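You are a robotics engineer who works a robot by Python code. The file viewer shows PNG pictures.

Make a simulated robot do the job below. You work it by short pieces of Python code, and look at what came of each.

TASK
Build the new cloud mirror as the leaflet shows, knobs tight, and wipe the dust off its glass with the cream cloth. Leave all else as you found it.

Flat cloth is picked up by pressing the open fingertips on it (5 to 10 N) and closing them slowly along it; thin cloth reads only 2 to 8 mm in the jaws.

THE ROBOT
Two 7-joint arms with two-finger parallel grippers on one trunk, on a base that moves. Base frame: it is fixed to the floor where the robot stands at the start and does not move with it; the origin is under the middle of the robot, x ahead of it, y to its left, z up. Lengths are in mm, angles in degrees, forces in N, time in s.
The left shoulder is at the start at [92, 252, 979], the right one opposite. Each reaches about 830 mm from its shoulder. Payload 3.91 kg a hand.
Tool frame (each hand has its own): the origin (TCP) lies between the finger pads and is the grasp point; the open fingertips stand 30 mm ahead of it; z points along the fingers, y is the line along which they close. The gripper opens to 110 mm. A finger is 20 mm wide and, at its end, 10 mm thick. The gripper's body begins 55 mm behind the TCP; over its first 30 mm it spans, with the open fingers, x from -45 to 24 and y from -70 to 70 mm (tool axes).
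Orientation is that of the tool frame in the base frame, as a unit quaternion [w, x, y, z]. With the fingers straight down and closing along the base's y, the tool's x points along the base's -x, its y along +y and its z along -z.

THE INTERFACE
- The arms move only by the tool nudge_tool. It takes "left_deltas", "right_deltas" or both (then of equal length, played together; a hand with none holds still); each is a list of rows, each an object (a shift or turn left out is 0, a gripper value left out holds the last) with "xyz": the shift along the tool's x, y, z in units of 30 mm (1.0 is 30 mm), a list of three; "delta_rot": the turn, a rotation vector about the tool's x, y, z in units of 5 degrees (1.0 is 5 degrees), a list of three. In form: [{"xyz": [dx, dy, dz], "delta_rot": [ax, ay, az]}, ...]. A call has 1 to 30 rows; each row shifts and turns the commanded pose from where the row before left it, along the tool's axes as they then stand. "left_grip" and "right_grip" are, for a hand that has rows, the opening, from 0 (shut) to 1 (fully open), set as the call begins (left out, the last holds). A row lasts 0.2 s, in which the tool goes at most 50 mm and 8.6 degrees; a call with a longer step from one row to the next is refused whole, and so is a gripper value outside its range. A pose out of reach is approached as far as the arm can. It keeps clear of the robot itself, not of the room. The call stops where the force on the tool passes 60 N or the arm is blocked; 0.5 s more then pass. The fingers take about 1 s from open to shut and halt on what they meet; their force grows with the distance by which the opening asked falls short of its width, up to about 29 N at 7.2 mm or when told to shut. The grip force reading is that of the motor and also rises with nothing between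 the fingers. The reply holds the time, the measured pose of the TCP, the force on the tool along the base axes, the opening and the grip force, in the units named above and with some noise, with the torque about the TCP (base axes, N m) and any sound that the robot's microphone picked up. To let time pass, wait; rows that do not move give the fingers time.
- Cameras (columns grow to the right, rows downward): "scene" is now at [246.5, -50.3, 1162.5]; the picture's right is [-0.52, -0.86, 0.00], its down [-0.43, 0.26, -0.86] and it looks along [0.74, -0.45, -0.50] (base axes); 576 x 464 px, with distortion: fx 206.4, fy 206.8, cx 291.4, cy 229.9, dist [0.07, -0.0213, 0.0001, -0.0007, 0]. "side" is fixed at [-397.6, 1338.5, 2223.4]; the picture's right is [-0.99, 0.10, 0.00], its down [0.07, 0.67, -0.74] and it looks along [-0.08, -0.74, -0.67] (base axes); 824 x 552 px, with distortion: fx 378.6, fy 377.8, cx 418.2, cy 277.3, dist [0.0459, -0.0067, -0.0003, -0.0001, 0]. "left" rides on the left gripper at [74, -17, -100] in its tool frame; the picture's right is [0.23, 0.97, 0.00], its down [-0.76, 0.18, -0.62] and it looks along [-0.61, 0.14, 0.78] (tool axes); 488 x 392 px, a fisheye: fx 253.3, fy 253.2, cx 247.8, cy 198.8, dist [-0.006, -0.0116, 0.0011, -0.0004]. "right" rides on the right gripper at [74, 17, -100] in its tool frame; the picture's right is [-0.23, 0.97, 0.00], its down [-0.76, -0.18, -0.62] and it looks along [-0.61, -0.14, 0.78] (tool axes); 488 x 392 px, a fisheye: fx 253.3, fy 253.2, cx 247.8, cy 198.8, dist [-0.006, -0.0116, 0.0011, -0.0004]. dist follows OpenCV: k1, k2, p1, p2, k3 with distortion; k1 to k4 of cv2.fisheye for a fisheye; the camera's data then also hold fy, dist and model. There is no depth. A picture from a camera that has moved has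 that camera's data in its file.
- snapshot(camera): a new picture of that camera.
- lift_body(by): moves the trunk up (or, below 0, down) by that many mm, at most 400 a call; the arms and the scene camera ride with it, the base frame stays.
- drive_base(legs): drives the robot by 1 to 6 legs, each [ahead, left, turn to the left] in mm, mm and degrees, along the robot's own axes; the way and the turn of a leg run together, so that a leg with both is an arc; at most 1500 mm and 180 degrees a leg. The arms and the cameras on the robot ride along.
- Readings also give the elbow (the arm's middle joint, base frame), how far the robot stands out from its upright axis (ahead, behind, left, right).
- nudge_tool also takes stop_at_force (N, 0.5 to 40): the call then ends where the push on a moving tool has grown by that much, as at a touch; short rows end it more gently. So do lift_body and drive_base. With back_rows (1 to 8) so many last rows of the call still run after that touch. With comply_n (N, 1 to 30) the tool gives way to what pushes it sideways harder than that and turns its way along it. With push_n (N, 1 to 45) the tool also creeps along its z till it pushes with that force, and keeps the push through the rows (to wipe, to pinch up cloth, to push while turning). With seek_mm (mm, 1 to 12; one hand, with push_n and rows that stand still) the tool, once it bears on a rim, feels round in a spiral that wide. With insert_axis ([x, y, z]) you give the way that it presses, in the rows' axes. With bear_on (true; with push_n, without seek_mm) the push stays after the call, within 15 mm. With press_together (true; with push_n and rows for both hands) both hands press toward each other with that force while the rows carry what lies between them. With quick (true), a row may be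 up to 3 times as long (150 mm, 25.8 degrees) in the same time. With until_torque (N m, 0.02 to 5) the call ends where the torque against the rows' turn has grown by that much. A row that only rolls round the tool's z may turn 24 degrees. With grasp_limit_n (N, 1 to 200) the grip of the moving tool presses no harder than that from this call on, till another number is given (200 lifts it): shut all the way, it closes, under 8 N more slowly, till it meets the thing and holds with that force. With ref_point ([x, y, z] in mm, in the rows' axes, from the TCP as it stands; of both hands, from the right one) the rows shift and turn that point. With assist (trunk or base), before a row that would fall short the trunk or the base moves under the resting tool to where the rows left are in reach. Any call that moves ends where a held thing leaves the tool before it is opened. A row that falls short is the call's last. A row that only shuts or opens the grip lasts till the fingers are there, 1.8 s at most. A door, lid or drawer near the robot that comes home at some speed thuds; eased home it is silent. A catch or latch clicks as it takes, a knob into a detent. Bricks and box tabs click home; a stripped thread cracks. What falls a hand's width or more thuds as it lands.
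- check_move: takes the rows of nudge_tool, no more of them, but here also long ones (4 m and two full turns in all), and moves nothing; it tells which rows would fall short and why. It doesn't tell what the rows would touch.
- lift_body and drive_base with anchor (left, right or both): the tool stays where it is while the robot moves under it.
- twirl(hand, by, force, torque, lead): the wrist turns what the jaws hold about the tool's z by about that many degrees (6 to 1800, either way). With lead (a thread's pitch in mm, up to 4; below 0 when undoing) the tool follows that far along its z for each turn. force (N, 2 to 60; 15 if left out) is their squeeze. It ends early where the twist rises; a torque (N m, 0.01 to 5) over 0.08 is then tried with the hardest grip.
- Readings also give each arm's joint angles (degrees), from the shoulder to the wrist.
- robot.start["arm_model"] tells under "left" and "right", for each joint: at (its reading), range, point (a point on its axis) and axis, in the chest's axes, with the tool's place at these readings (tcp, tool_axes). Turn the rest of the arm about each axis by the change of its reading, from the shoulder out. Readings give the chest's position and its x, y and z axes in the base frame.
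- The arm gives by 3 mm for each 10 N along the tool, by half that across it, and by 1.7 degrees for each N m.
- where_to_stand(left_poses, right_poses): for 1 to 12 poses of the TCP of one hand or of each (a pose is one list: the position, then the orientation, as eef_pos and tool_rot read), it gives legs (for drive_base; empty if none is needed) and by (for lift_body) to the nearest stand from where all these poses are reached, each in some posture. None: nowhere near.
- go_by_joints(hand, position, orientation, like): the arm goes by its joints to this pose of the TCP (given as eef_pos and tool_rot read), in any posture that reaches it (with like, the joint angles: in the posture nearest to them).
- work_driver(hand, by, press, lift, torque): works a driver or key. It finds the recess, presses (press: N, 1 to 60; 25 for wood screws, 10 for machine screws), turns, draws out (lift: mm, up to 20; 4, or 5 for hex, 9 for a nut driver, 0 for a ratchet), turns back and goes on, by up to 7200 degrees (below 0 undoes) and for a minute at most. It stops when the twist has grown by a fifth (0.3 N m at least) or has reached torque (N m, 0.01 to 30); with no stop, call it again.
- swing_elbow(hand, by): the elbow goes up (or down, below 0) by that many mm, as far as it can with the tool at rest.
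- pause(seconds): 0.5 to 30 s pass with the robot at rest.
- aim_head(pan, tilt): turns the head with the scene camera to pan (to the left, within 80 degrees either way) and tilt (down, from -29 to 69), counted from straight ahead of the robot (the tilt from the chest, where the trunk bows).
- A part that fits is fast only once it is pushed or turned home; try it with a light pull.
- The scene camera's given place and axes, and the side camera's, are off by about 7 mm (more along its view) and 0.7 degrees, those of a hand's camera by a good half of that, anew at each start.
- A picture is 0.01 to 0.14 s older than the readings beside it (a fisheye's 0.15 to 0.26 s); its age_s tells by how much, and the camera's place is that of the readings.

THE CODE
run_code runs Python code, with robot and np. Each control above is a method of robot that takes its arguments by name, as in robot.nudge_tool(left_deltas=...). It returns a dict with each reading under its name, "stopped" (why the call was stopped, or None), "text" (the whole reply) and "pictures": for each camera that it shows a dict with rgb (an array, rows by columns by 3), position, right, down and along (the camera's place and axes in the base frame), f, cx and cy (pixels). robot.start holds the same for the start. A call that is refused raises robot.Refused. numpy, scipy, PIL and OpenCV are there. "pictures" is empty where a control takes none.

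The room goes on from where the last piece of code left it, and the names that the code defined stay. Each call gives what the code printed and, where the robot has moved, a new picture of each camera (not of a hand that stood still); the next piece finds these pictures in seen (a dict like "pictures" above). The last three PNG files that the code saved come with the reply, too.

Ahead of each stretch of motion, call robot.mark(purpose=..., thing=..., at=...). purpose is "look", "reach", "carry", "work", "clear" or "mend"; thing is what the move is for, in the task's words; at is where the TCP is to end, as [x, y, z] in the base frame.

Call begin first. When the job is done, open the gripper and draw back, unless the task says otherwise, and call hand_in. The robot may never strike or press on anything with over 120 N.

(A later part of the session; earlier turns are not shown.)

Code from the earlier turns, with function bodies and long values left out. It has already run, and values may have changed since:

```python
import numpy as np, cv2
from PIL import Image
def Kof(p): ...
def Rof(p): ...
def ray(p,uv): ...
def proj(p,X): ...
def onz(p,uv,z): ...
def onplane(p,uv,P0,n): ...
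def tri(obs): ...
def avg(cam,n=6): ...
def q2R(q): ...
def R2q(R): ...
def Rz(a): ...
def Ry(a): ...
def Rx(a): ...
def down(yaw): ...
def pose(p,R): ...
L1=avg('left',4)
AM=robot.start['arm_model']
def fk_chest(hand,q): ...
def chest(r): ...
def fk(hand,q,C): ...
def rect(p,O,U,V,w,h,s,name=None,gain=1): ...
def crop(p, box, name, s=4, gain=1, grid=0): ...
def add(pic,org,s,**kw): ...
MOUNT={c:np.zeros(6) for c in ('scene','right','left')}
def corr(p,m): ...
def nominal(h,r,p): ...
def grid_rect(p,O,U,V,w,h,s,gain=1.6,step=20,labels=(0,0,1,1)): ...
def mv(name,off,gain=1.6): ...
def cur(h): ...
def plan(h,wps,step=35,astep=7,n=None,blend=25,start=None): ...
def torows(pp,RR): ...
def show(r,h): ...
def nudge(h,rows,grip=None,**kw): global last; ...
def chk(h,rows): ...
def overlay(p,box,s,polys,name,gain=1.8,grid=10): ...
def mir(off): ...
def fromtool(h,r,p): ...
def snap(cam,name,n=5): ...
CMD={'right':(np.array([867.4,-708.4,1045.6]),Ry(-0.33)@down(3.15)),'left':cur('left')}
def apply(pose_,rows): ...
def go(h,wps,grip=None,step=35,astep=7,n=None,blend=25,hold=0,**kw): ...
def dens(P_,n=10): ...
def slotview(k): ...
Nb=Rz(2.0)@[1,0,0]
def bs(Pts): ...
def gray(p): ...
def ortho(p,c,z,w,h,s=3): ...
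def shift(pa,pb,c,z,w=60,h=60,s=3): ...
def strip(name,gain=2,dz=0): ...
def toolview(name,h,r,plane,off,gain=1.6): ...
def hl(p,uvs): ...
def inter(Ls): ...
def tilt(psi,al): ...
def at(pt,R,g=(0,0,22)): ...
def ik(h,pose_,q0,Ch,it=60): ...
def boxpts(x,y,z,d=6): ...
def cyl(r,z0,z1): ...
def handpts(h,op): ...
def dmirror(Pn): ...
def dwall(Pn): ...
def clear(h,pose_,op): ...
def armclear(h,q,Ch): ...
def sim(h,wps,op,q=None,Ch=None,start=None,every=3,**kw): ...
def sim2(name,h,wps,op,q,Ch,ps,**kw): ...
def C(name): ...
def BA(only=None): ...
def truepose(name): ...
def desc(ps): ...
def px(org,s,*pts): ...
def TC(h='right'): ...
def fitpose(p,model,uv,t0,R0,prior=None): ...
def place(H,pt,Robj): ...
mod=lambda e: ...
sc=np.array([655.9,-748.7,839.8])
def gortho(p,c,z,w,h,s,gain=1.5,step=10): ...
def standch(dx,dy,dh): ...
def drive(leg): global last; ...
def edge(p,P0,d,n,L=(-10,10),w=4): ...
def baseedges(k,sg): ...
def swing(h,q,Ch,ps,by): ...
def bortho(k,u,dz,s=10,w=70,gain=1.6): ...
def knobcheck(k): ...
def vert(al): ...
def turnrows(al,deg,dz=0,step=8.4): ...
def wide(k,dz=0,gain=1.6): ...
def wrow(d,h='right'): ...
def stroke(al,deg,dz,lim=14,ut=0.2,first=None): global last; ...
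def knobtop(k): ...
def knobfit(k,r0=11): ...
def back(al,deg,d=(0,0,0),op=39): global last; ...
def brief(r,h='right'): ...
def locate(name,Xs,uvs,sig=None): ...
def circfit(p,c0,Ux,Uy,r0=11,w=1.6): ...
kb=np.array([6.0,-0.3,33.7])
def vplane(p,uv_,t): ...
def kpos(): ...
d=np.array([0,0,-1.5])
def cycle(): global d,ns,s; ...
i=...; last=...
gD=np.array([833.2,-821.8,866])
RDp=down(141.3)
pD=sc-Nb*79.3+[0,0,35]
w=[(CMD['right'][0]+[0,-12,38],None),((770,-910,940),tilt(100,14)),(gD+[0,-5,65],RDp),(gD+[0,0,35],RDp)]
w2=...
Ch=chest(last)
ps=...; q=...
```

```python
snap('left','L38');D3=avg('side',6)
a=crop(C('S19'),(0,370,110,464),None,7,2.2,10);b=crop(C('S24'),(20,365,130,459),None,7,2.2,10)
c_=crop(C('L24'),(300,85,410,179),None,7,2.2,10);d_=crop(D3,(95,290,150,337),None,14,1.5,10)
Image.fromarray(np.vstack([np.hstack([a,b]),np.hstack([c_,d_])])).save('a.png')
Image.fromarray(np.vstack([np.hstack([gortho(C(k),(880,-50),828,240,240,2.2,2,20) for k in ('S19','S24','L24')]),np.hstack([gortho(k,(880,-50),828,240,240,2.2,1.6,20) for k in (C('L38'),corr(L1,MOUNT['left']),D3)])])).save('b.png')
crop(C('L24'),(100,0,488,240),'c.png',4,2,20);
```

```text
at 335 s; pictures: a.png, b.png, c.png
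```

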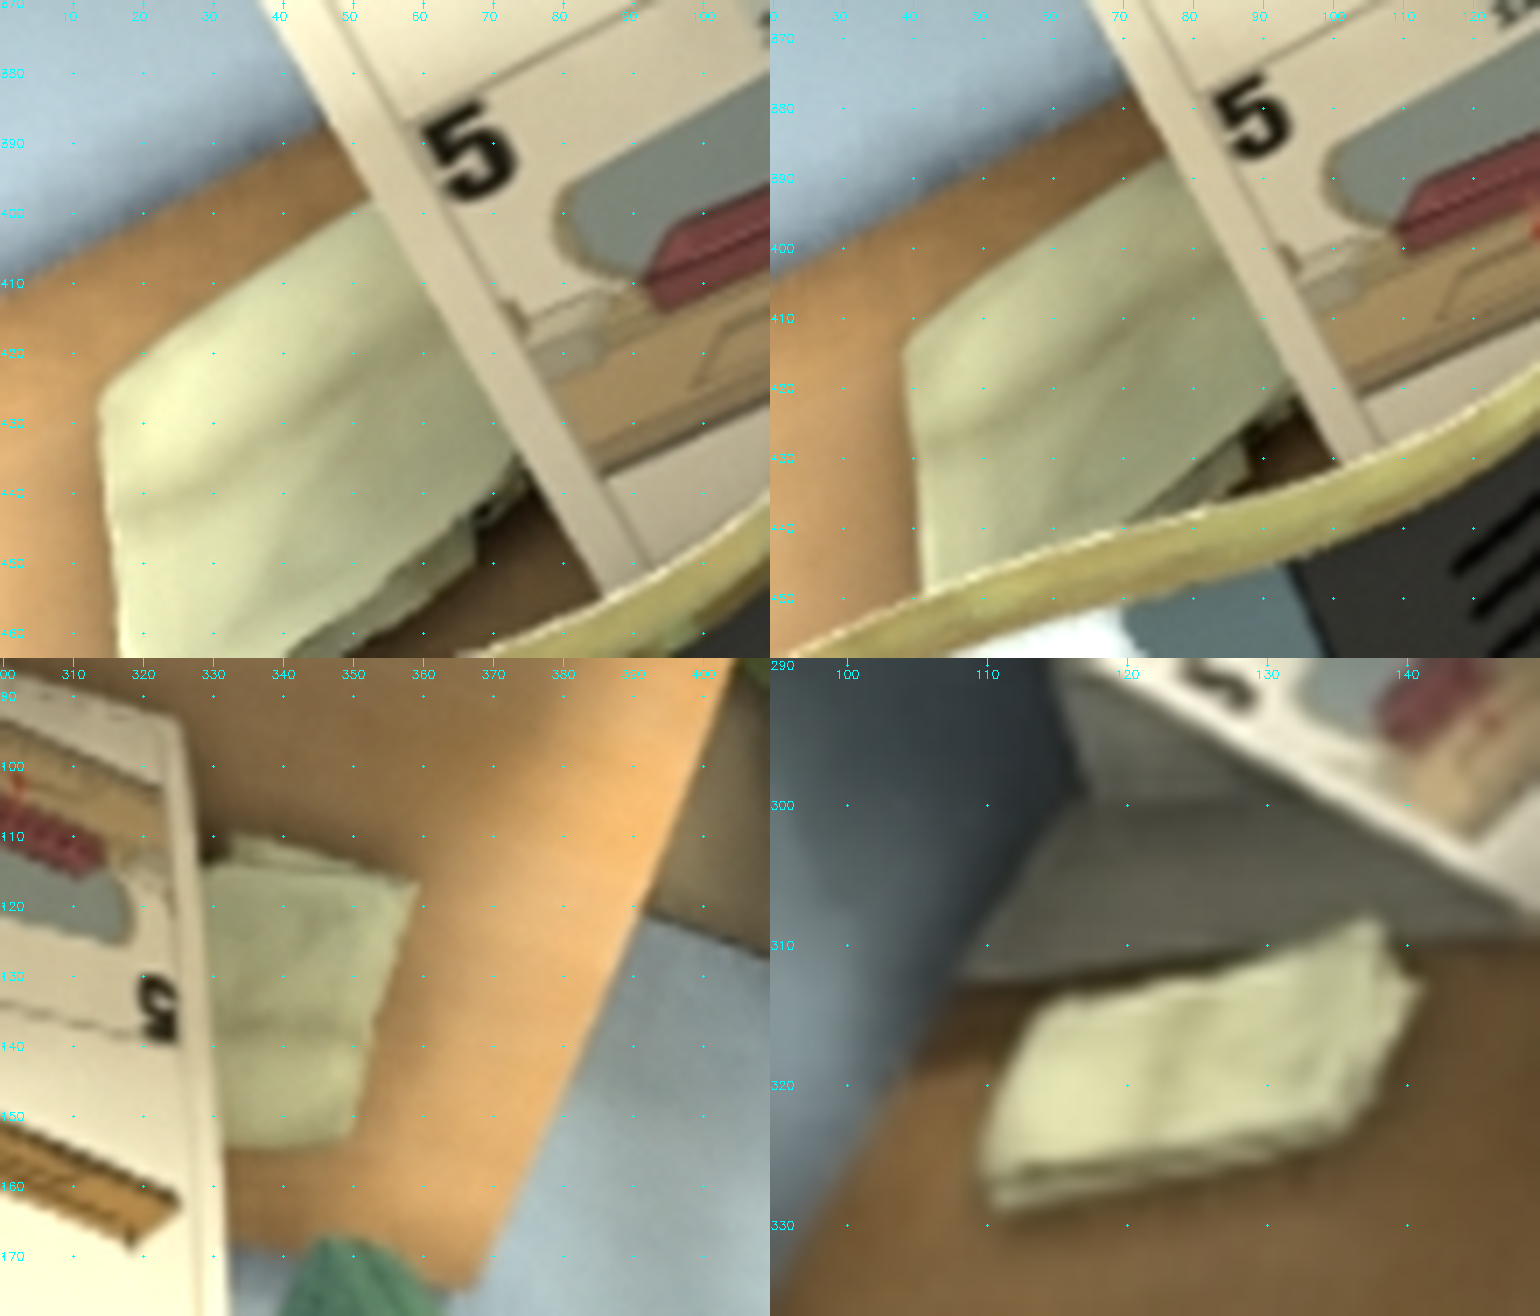

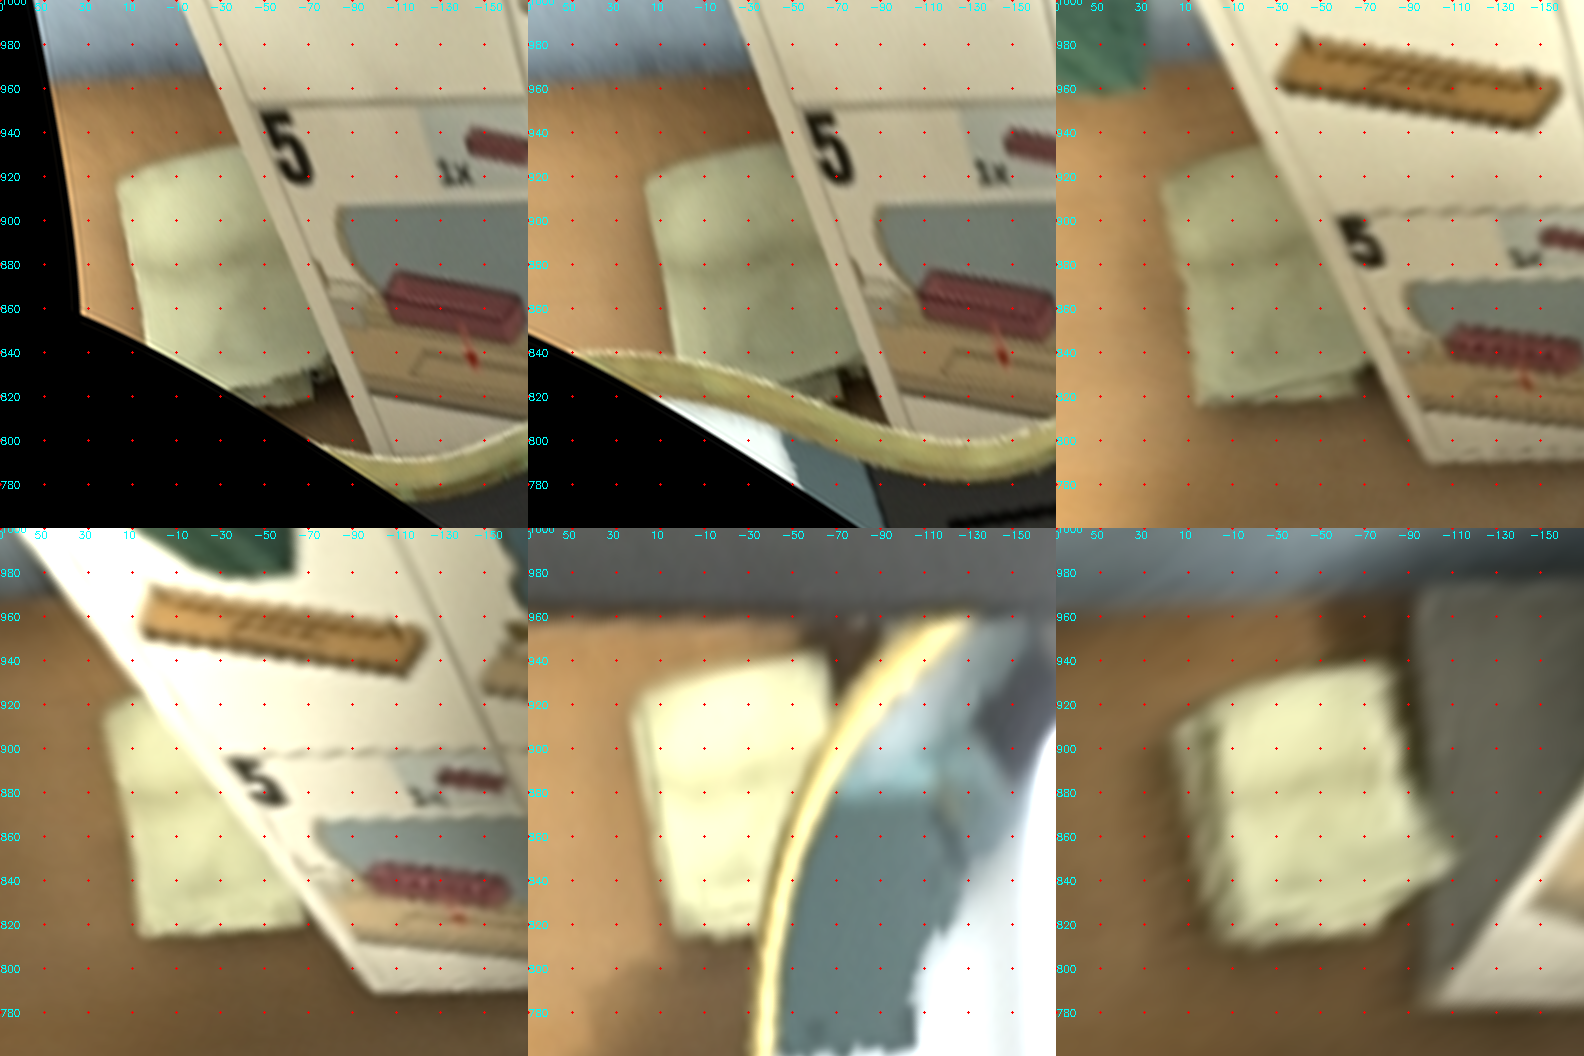

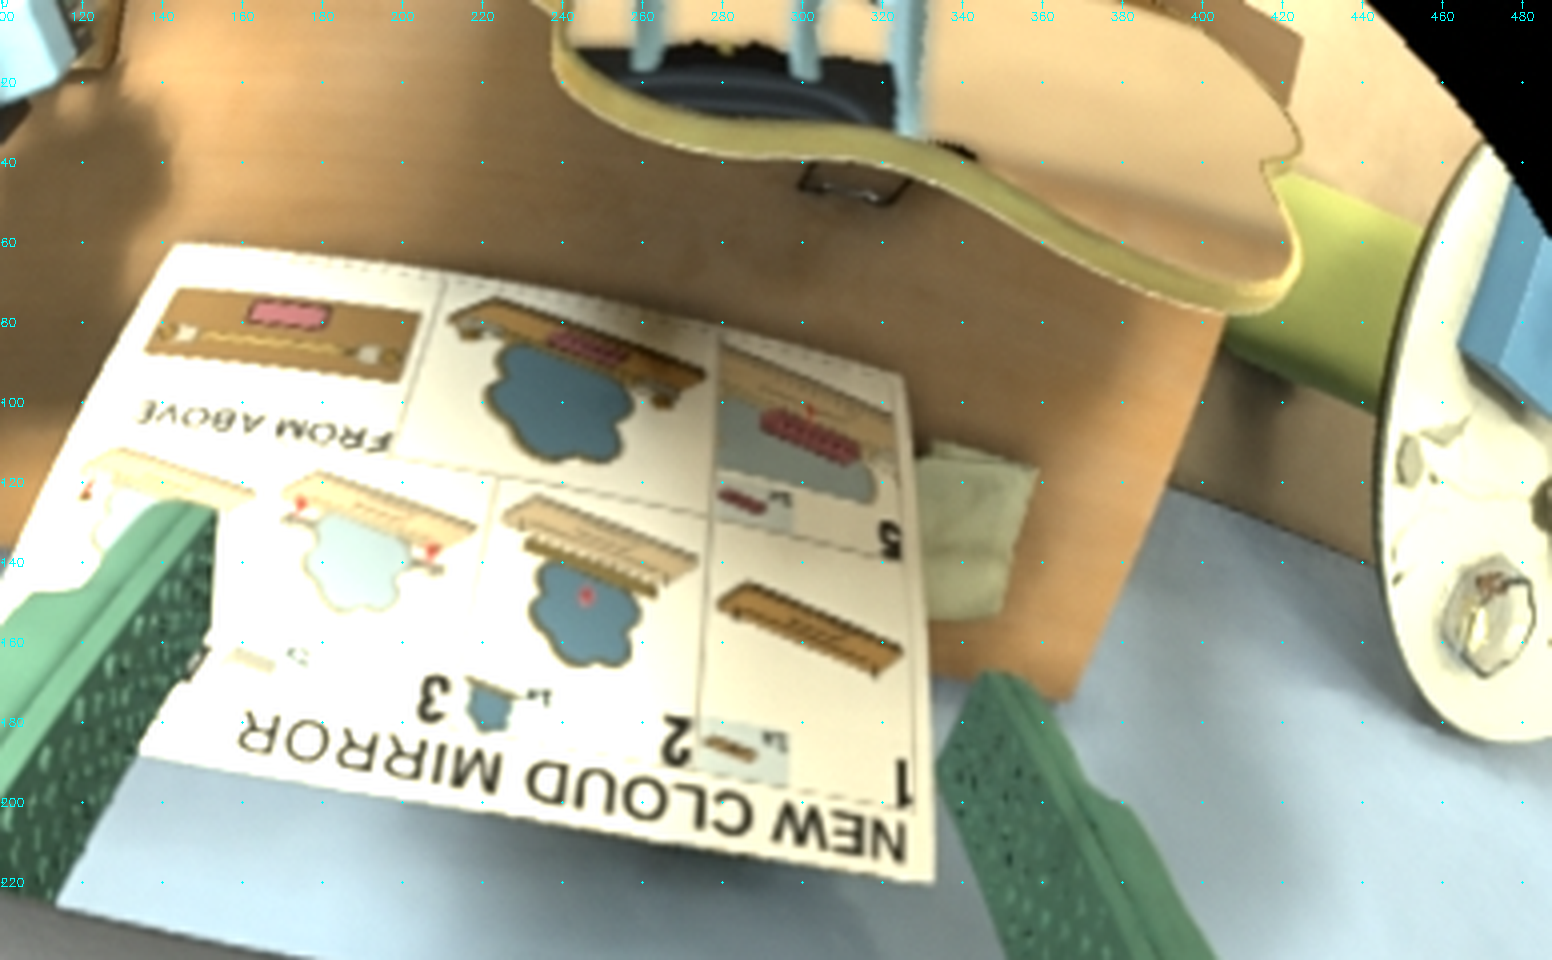

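```python
for k,by in ((1,15),(1,25),(1,35),(2,120),(2,150)):
    q,ps=sim2('a','right',w[:k],40,np.array(last['right_joint angles']),Ch,CMD['right'])
    q=swing('right',q,Ch,ps,by); print('  ',k,by,q.round(),fk('right',q,Ch)[2][3])
    q,ps=sim2('b','right',w[k:]+[(gD,RDp)],26,q,Ch,ps)
    q,ps=sim2('c','right',w2,4,q,Ch,ps)
```

```text
a 2  body [ 42  32 952] cam [150  32 947] fing [ 38 139 885] arm [126  42] [27, 99, -48, 91, 132, -60, -105] [ 391. -953. 1269.]
   1 15 [  14.  102.  -38.   91.  138.  -57. -109.] [ 402.2 -950.4 1283.8]
b 14  body [ 39  37 919] cam [147  34 954] fing [ 42 144 836] arm [-22  46] [51, 52, -39, 80, 60, -89, -127] [ 529. -872. 1074.]
c 24  body [  2 101 927] cam [ 72  46 962] fing [ 55 137 844] arm [-15  85] [6, 91, -33, 137, 58, -63, -37] [ 402. -954. 1220.]
a 2  body [ 42  32 952] cam [150  32 947] fing [ 38 139 885] arm [126  42] [27, 99, -48, 91, 132, -60, -105] [ 391. -953. 1269.]
   1 25 [   7.  104.  -34.   91.  141.  -56. -111.] [ 410.1 -948.1 1293.3]
b 14  body [ 39  37 919] cam [147  34 954] fing [ 42 144 836] arm [58 46] [-60, 134, 24, 80, 120, -42, -127] [ 618. -850. 1276.]
c 24  body [  2 101 927] cam [ 72  46 962] fing [ 55 137 844] arm [42 88] [-27, 99, -5, 137, 58, -55, -32] [ 434. -950. 1254.]
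a 2  body [ 42  32 952] cam [150  32 947] fing [ 38 139 885] arm [126  42] [27, 99, -48, 91, 132, -60, -105] [ 391. -953. 1269.]
   1 35 [   1.  106.  -32.   91.  146.  -54. -114.] [ 419.8 -945.  1303.8]
b 14  body [ 39  37 919] cam [147  34 954] fing [ 42 144 836] arm [58 47] [-60, 135, 23, 80, 121, -41, -128] [ 621. -846. 1279.]
c 24  body [  2 101 927] cam [ 72  46 962] fing [ 55 137 844] arm [37 92] [-30, 108, -6, 137, 57, -47, -25] [ 468. -939. 1285.]
a 6  body [ 39  37 952] cam [146  34 948] fing [ 38 143 886] arm [87 45] [47, 70, -33, 79, 87, -91, -100] [ 471. -928. 1141.]
   2 120 [ 126.   72. -141.   79.  119.  -66. -106.] [ 501.9 -930.2 1260. ]
b 10  body [ 47  95 918] cam [160  60 953] fing [ 91 165 835] arm [49 91] [113, 53, -140, 80, 106, -50, -122] [ 597. -873. 1247.]
c 24  body [  2 101 927] cam [ 72  46 962] fing [ 55 137 844] arm [47 86] [120, 91, -147, 137, 58, -64, -38] [ 397. -954. 1214.]
a 6  body [ 39  37 952] cam [146  34 948] fing [ 38 143 886] arm [87 45] [47, 70, -33, 79, 87, -91, -100] [ 471. -928. 1141.]
   2 150 [ 128.   71. -145.   79.  121.  -64. -107.] [ 504.7 -928.5 1265.3]
b 10  body [ 47  95 918] cam [160  60 953] fing [ 91 165 835] arm [50 91] [114, 52, -143, 80, 108, -49, -123] [ 600. -870. 1252.]
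c 24  body [  2 101 927] cam [ 72  46 962] fing [ 55 137 844] arm [47 86] [120, 91, -147, 137, 58, -64, -38] [ 397. -954. 1214.]
at 335 s; pictures: none, as the robot has not moved
```

```python
import inspect
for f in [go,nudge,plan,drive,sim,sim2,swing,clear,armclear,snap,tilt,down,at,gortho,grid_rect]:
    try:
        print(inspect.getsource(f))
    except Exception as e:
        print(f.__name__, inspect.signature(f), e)
print(last['text'])
```

```text
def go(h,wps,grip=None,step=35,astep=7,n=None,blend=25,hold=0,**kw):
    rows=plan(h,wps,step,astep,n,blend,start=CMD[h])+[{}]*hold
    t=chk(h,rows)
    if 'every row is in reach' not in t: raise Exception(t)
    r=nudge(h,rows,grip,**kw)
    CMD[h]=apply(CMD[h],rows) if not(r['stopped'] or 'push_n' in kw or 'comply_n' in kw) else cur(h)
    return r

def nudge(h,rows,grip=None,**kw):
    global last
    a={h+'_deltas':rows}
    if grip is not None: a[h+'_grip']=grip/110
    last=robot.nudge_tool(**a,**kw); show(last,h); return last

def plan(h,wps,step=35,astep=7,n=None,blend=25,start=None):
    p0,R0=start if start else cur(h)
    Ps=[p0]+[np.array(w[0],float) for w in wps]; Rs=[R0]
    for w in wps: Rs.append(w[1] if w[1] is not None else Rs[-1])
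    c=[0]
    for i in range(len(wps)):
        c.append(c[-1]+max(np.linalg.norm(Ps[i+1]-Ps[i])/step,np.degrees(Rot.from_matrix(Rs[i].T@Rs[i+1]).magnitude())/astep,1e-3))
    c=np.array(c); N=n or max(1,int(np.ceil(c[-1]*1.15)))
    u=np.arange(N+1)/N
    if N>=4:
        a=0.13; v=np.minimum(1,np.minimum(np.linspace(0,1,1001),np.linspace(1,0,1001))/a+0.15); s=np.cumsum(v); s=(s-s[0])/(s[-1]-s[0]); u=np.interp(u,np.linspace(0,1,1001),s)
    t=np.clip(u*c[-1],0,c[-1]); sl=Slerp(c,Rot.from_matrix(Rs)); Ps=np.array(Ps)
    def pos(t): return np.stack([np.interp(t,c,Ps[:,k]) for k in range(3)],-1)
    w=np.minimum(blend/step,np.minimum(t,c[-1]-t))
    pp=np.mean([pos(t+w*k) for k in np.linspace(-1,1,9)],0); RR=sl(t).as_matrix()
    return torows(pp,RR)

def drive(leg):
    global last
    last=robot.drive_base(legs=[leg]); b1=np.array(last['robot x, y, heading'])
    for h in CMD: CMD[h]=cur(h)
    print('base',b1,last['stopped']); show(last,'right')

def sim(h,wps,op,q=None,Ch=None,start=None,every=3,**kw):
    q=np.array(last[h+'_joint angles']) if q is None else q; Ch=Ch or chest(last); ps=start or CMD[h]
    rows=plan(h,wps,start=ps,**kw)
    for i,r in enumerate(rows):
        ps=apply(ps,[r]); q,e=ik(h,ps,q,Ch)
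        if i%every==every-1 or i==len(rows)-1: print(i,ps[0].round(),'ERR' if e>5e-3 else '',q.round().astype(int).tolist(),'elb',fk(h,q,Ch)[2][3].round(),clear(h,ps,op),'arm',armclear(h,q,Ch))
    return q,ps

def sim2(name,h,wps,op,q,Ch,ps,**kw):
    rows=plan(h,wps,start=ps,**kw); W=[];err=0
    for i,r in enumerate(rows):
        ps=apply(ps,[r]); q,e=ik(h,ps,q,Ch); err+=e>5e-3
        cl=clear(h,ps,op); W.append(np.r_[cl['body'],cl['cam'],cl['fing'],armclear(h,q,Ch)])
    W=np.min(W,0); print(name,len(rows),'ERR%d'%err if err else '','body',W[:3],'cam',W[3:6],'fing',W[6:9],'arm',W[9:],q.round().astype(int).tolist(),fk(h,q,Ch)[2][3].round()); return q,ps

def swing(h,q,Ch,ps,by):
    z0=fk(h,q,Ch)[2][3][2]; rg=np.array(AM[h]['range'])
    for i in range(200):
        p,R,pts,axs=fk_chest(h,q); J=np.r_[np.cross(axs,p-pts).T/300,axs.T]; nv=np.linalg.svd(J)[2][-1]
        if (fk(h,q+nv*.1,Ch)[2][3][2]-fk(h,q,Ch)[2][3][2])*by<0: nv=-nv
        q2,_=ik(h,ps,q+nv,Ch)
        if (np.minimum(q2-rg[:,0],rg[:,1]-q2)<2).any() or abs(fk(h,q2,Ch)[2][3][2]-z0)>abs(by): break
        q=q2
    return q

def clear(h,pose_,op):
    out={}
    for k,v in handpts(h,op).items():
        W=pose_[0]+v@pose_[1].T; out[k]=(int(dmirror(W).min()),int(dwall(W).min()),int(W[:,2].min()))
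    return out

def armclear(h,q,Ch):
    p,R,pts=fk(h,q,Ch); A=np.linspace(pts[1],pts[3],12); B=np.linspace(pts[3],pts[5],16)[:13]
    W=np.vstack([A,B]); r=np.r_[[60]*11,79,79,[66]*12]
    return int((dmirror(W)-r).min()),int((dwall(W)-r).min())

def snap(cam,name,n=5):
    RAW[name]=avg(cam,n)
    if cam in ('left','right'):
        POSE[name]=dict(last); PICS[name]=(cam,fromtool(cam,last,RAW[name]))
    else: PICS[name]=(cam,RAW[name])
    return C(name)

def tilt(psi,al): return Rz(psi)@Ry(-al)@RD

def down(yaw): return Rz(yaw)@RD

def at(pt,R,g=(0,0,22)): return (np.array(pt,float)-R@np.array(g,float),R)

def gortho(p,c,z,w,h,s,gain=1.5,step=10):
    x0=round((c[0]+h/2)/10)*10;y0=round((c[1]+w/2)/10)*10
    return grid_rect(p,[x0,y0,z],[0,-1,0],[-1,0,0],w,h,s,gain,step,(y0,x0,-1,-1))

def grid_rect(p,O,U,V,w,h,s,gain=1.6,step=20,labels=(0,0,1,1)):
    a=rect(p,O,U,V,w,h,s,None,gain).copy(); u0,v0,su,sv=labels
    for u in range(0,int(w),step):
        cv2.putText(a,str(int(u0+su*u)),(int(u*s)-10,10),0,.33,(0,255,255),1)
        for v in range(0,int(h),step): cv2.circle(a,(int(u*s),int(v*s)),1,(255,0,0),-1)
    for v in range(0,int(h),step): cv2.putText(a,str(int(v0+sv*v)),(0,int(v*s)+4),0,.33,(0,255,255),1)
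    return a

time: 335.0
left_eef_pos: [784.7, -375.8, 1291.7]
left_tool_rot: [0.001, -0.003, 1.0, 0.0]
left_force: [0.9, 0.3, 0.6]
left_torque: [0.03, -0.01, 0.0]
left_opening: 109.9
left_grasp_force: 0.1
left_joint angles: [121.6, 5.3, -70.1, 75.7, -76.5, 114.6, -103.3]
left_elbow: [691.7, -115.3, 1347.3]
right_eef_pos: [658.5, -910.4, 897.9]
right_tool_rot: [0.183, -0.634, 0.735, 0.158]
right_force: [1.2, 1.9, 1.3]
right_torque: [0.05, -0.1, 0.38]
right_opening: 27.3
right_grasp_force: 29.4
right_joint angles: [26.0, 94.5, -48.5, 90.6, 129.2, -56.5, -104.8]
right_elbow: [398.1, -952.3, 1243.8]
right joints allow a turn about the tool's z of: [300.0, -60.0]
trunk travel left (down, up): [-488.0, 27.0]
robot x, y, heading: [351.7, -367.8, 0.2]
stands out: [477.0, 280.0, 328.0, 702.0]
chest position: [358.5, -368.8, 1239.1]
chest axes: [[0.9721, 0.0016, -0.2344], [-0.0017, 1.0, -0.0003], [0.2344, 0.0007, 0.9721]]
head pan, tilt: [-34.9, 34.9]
at 335 s; pictures: none, as the robot has not moved
```

```python
print(w); print(w2); print(gD,pD); print(CMD['right'][0],cur('right')[0])
p=snap('scene','sD0'); from PIL import Image
Image.fromarray(cv2.resize(p['rgb'].astype(np.uint8),None,fx=2,fy=2,interpolation=cv2.INTER_CUBIC)).save('a.png')
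p=snap('right','rD0');Image.fromarray(cv2.resize(p['rgb'].astype(np.uint8),None,fx=2,fy=2,interpolation=cv2.INTER_CUBIC)).save('b.png')
p=snap('side','dD0');Image.fromarray(cv2.resize(p['rgb'].astype(np.uint8),None,fx=1.6,fy=1.6,interpolation=cv2.INTER_CUBIC)).save('c.png')
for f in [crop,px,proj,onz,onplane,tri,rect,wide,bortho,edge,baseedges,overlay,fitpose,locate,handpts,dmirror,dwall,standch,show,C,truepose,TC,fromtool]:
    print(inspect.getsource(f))
```

```text
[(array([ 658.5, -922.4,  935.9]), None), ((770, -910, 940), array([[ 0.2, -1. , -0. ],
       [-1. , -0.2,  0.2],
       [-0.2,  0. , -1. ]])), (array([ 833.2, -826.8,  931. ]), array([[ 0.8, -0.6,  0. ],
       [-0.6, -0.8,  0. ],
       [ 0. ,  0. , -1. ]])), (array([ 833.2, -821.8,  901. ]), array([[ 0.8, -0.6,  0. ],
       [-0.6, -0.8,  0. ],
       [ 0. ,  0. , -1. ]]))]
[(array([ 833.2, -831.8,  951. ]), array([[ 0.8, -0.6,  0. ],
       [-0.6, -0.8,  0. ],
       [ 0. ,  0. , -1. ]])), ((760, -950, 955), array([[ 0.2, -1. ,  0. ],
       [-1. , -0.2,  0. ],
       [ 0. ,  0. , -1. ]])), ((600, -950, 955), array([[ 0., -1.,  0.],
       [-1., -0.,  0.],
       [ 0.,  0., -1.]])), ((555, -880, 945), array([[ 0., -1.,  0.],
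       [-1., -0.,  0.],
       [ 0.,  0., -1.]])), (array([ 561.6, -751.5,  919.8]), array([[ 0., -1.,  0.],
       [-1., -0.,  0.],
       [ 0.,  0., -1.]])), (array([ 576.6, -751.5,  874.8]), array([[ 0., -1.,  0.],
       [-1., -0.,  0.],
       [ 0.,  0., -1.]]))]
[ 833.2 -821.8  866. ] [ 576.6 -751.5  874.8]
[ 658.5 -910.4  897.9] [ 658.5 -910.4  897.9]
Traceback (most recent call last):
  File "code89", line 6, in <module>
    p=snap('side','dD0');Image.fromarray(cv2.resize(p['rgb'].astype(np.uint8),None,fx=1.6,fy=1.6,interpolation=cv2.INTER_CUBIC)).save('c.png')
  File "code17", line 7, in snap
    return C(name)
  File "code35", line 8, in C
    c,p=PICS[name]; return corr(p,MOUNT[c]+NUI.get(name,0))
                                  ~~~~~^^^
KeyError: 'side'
at 335 s; pictures: a.png, b.png
```

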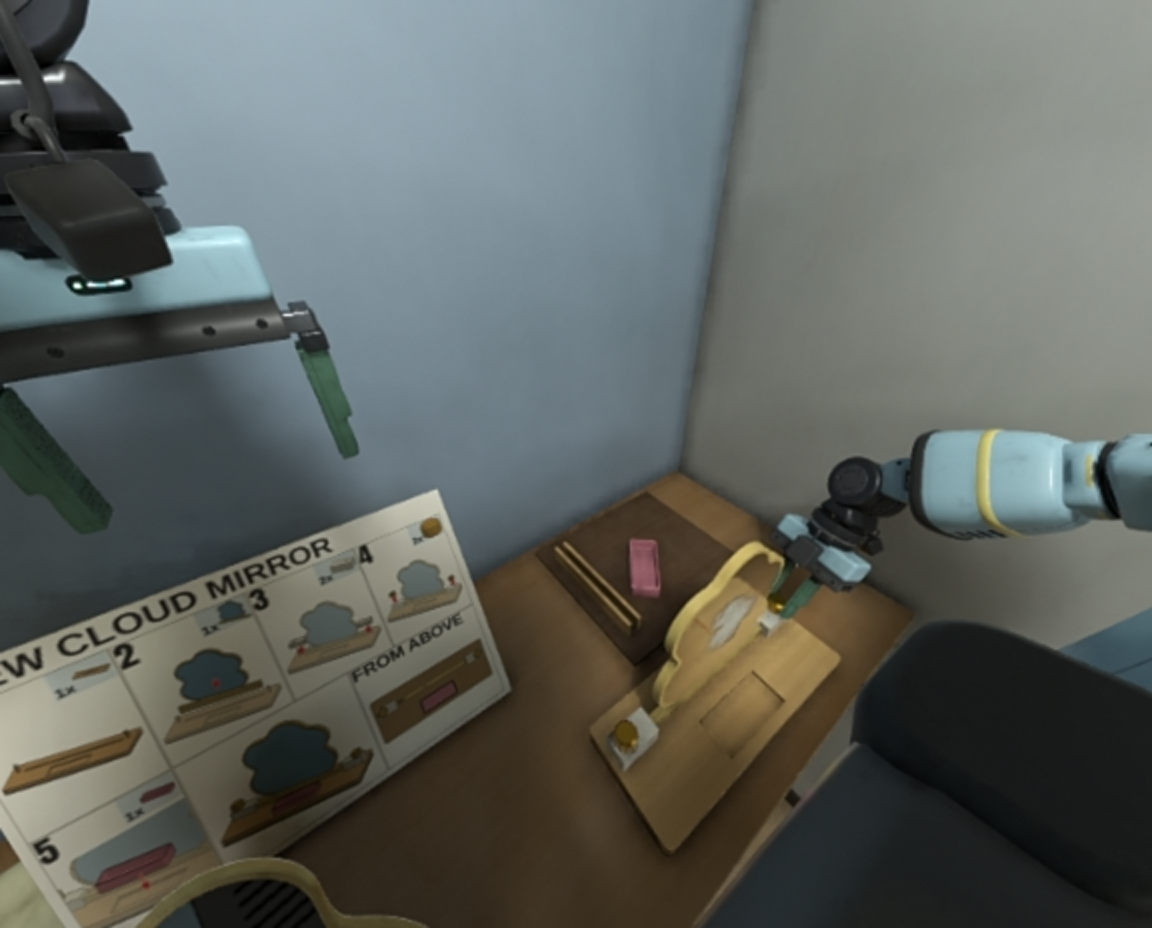

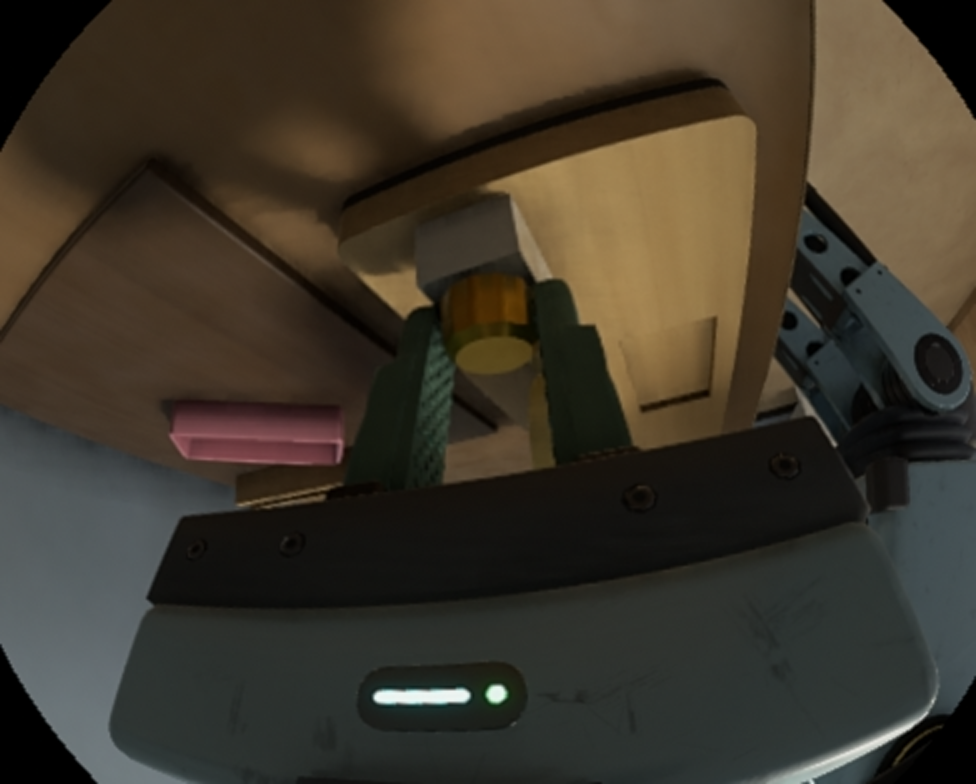

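```python
Ch=chest(last); q0=np.array(last['right_joint angles'])
for k,by in ((2,130),(2,90),(1,30),(2,0)):
    print('---',k,by)
    q,ps=sim2('a','right',w[:k],40,q0,Ch,CMD['right'])
    if by: q=swing('right',q,Ch,ps,by); print(q.round(),fk('right',q,Ch)[2][3].round())
    q,ps=sim2('b','right',w[k:]+[(gD,RDp)],26,q,Ch,ps)
    q,ps=sim2('c','right',w2,4,q,Ch,ps)
print(AM['right']['range'])
```

```text
--- 2 130
a 6  body [ 39  37 952] cam [146  34 948] fing [ 38 143 886] arm [87 45] [47, 70, -33, 79, 87, -91, -100] [ 471. -928. 1141.]
[ 128.   71. -145.   79.  121.  -64. -107.] [ 505. -929. 1265.]
b 10  body [ 47  95 918] cam [160  60 953] fing [ 91 165 835] arm [50 91] [114, 52, -143, 80, 108, -49, -123] [ 600. -870. 1252.]
c 24  body [  2 101 927] cam [ 72  46 962] fing [ 55 137 844] arm [47 86] [120, 91, -147, 137, 58, -64, -38] [ 397. -954. 1214.]
--- 2 90
a 6  body [ 39  37 952] cam [146  34 948] fing [ 38 143 886] arm [87 45] [47, 70, -33, 79, 87, -91, -100] [ 471. -928. 1141.]
[ 108.   76. -116.   79.  110.  -72. -103.] [ 489. -936. 1231.]
b 10  body [ 47  95 918] cam [160  60 953] fing [ 91 165 835] arm [37 90] [101, 58, -119, 80, 94, -59, -120] [ 575. -890. 1211.]
c 24  body [  2 101 927] cam [ 72  46 962] fing [ 55 137 844] arm [42 85] [111, 91, -137, 137, 58, -64, -38] [ 398. -954. 1215.]
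--- 1 30
a 2  body [ 42  32 952] cam [150  32 947] fing [ 38 139 885] arm [126  42] [27, 99, -48, 91, 132, -60, -105] [ 391. -953. 1269.]
[   5.  105.  -33.   91.  143.  -55. -112.] [ 414. -947. 1298.]
b 14  body [ 39  37 919] cam [147  34 954] fing [ 42 144 836] arm [57 46] [-60, 134, 25, 80, 119, -42, -127] [ 618. -850. 1275.]
c 24  body [  2 101 927] cam [ 72  46 962] fing [ 55 137 844] arm [42 87] [-26, 98, -5, 137, 58, -56, -33] [ 430. -951. 1249.]
--- 2 0
a 6  body [ 39  37 952] cam [146  34 948] fing [ 38 143 886] arm [87 45] [47, 70, -33, 79, 87, -91, -100] [ 471. -928. 1141.]
b 10  body [ 47  95 918] cam [160  60 953] fing [ 91 165 835] arm [-13  92] [54, 55, -46, 80, 64, -86, -125] [ 532. -879. 1088.]
c 24  body [  2 101 927] cam [ 72  46 962] fing [ 55 137 844] arm [-6 85] [21, 91, -48, 137, 58, -63, -37] [ 401. -954. 1218.]
[[-66.0, 170.0], [-23.0, 147.0], [-147.0, 147.0], [2.0, 144.0], [-164.0, 164.0], [-115.0, 115.0], [-172.0, 172.0]]
at 335 s; pictures: none, as the robot has not moved
```

```python
robot.mark(purpose='clear',thing='right knob',at=[float(v) for v in w[0][0]])
nudge('right',[{}],grip=40)
CMD['right']=cur('right')
robot.mark(purpose='reach',thing='pink dish',at=[float(v) for v in gD])
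go('right',w[:2])
print(armclear('right',np.array(last['right_joint angles']),chest(last)),clear('right',cur('right'),40))
p=snap('right','rD1'); crop(p,(0,0,488,392),'b.png',2,1.3)
```

```text
right t 335.5 stop: None pos [656.9, -912.0, 897.2] yaw 80.5 z [0.08, 0.467, -0.881] F [0.0, 0.7, 0.4] T [0.01, 0.0, -0.03] open 40.3 gf 0.0
   q [25.9, 94.9, -48.7, 90.7, 129.8, -55.8, -104.4] elbow [395.6, -954.4, 1244.6]
   ! right joints allow a turn about the tool's z of: [300.0, -60.0]
right t 337.2 stop: None pos [770.9, -908.1, 939.1] yaw 100.3 z [-0.047, 0.231, -0.972] F [0.4, 0.7, -0.3] T [0.0, -0.03, -0.04] open 40.3 gf 0.2
   q [48.2, 70.2, -35.2, 79.0, 87.3, -90.6, -99.5] elbow [473.6, -928.8, 1143.6]
   ! right joints allow a turn about the tool's z of: [270.0, -70.0]
(86, 86) {'body': (47, 88, 984), 'cam': (159, 56, 1001), 'fing': (84, 161, 907)}
at 337 s; pictures: scene, right, side, b.png
```

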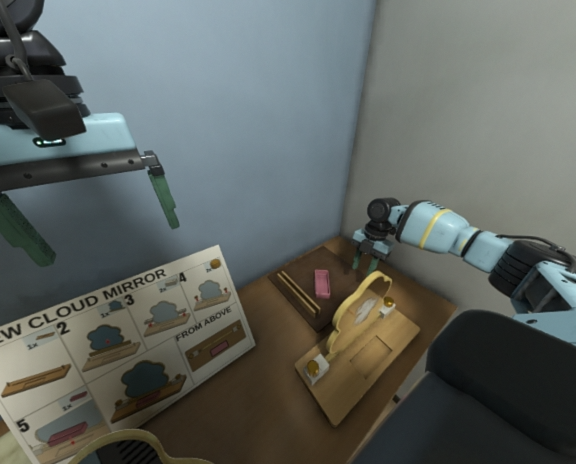

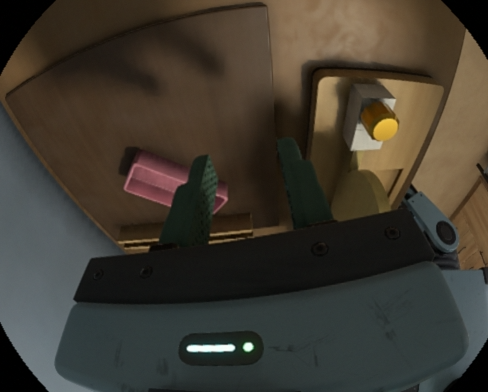

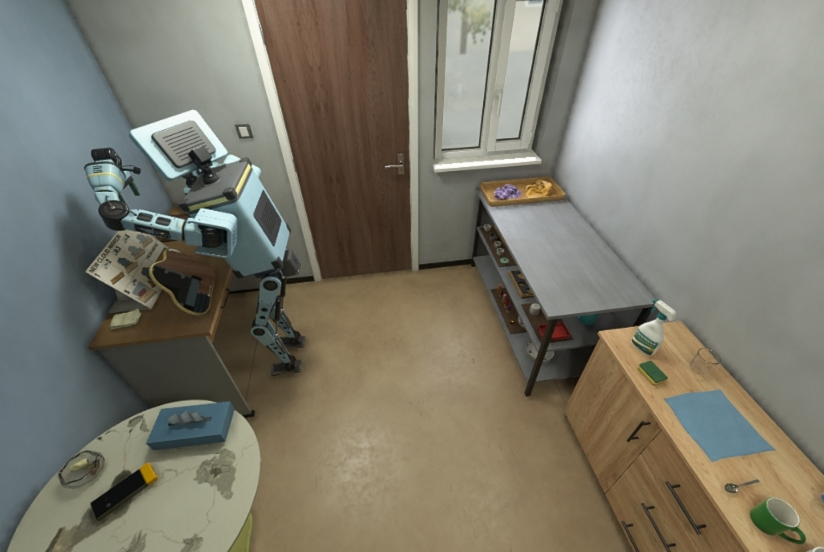

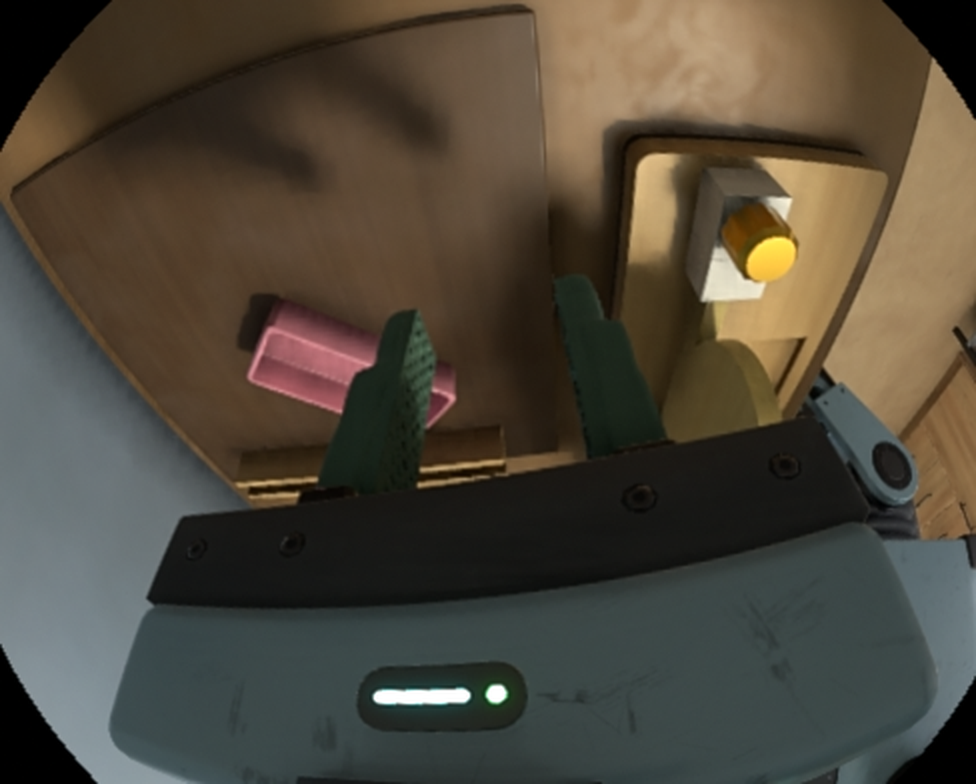

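```python
last=robot.swing_elbow(hand='right',by=105); show(last,'right')
Ch=chest(last); q0=np.array(last['right_joint angles'])
print(desc(CMD['right']),desc(cur('right')))
CMD['right']=cur('right')
q,ps=sim('right',w[2:]+[(gD,RDp)],26,q0,Ch,every=2)
```

```text
right t 340.0 stop: None pos [771.2, -908.1, 939.6] yaw 100.2 z [-0.046, 0.23, -0.972] F [0.1, 0.1, 0.8] T [0.03, 0.01, 0.04] open 40.3 gf 0.2
   q [116.2, 74.1, -126.8, 79.2, 113.0, -69.3, -103.3] elbow [496.5, -933.9, 1244.9]
([770.0, -910.0, 940.0], 'yaw 100.00', 'tilt 14.00', 'roll -0.00') ([771.2, -908.1, 939.6], 'yaw 100.24', 'tilt 13.56', 'roll 0.25')
1 [ 785. -890.  938.]  [116, 71, -127, 81, 110, -68, -107] elb [ 510. -928. 1245.] {'body': (48, 117, 984), 'cam': (160, 76, 1005), 'fing': (97, 178, 906)} arm (103, 105)
3 [ 803. -867.  935.]  [116, 67, -127, 83, 106, -67, -112] elb [ 530. -918. 1249.] {'body': (57, 148, 983), 'cam': (167, 108, 1010), 'fing': (110, 193, 903)} arm (91, 113)
5 [ 821. -843.  933.]  [115, 63, -127, 84, 102, -65, -117] elb [ 550. -907. 1252.] {'body': (73, 134, 983), 'cam': (181, 139, 1015), 'fing': (127, 176, 902)} arm (82, 123)
7 [ 833. -824.  912.]  [113, 59, -128, 84, 99, -61, -120] elb [ 569. -895. 1247.] {'body': (88, 127, 965), 'cam': (192, 118, 1000), 'fing': (141, 166, 882)} arm (66, 134)
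9 [ 833. -822.  866.]  [107, 56, -128, 80, 99, -55, -121] elb [ 584. -885. 1226.] {'body': (88, 127, 918), 'cam': (191, 117, 953), 'fing': (142, 165, 835)} arm (42, 144)
at 340 s; pictures: scene, side
```

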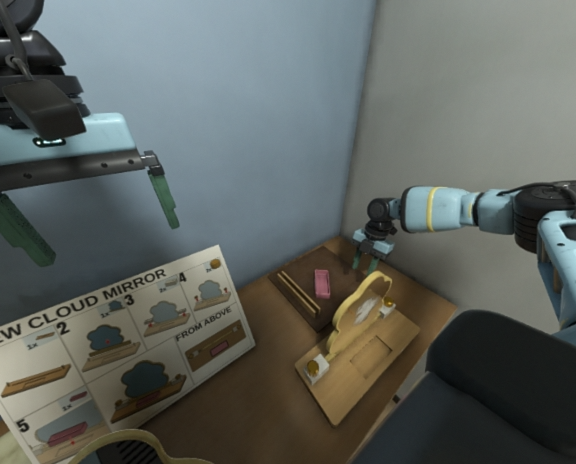

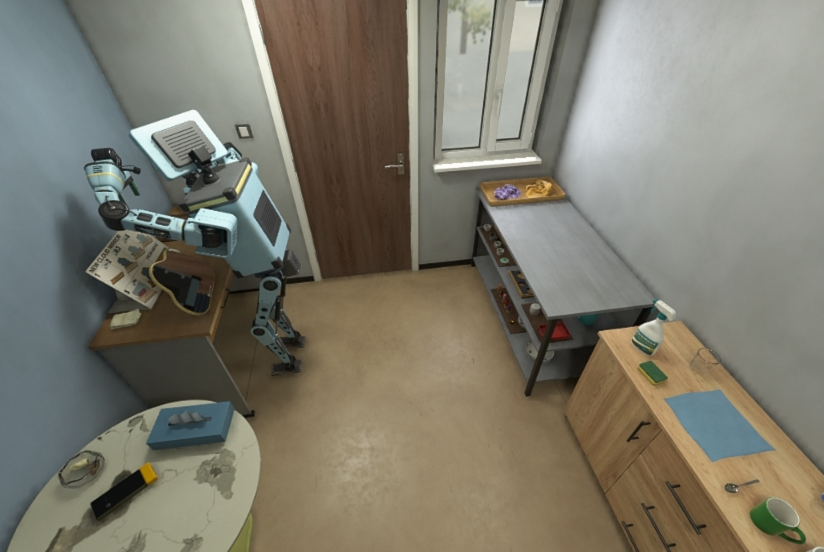

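```python
go('right',w[2:],grip=26,hold=1)
print(armclear('right',np.array(last['right_joint angles']),chest(last)))
p=snap('right','rD2'); crop(p,(120,40,380,260),'b.png',4,1.4,20)
Image.fromarray(gortho(p,(847,-804),849.5,170,170,6,1.5)).save('a.png')
```

```text
right t 342.2 stop: None pos [833.6, -823.9, 902.7] yaw 141.0 z [0.0, -0.0, -1.0] F [0.4, -0.8, -0.4] T [0.02, -0.02, -0.02] open 26.5 gf 0.1
   q [107.0, 60.3, -120.2, 83.6, 95.2, -63.1, -119.3] elbow [568.1, -897.1, 1227.4]
   ! right joints allow a turn about the tool's z of: [290.0, -50.0]
(57, 132)
at 342 s; pictures: scene, right, side, b.png, a.png
```

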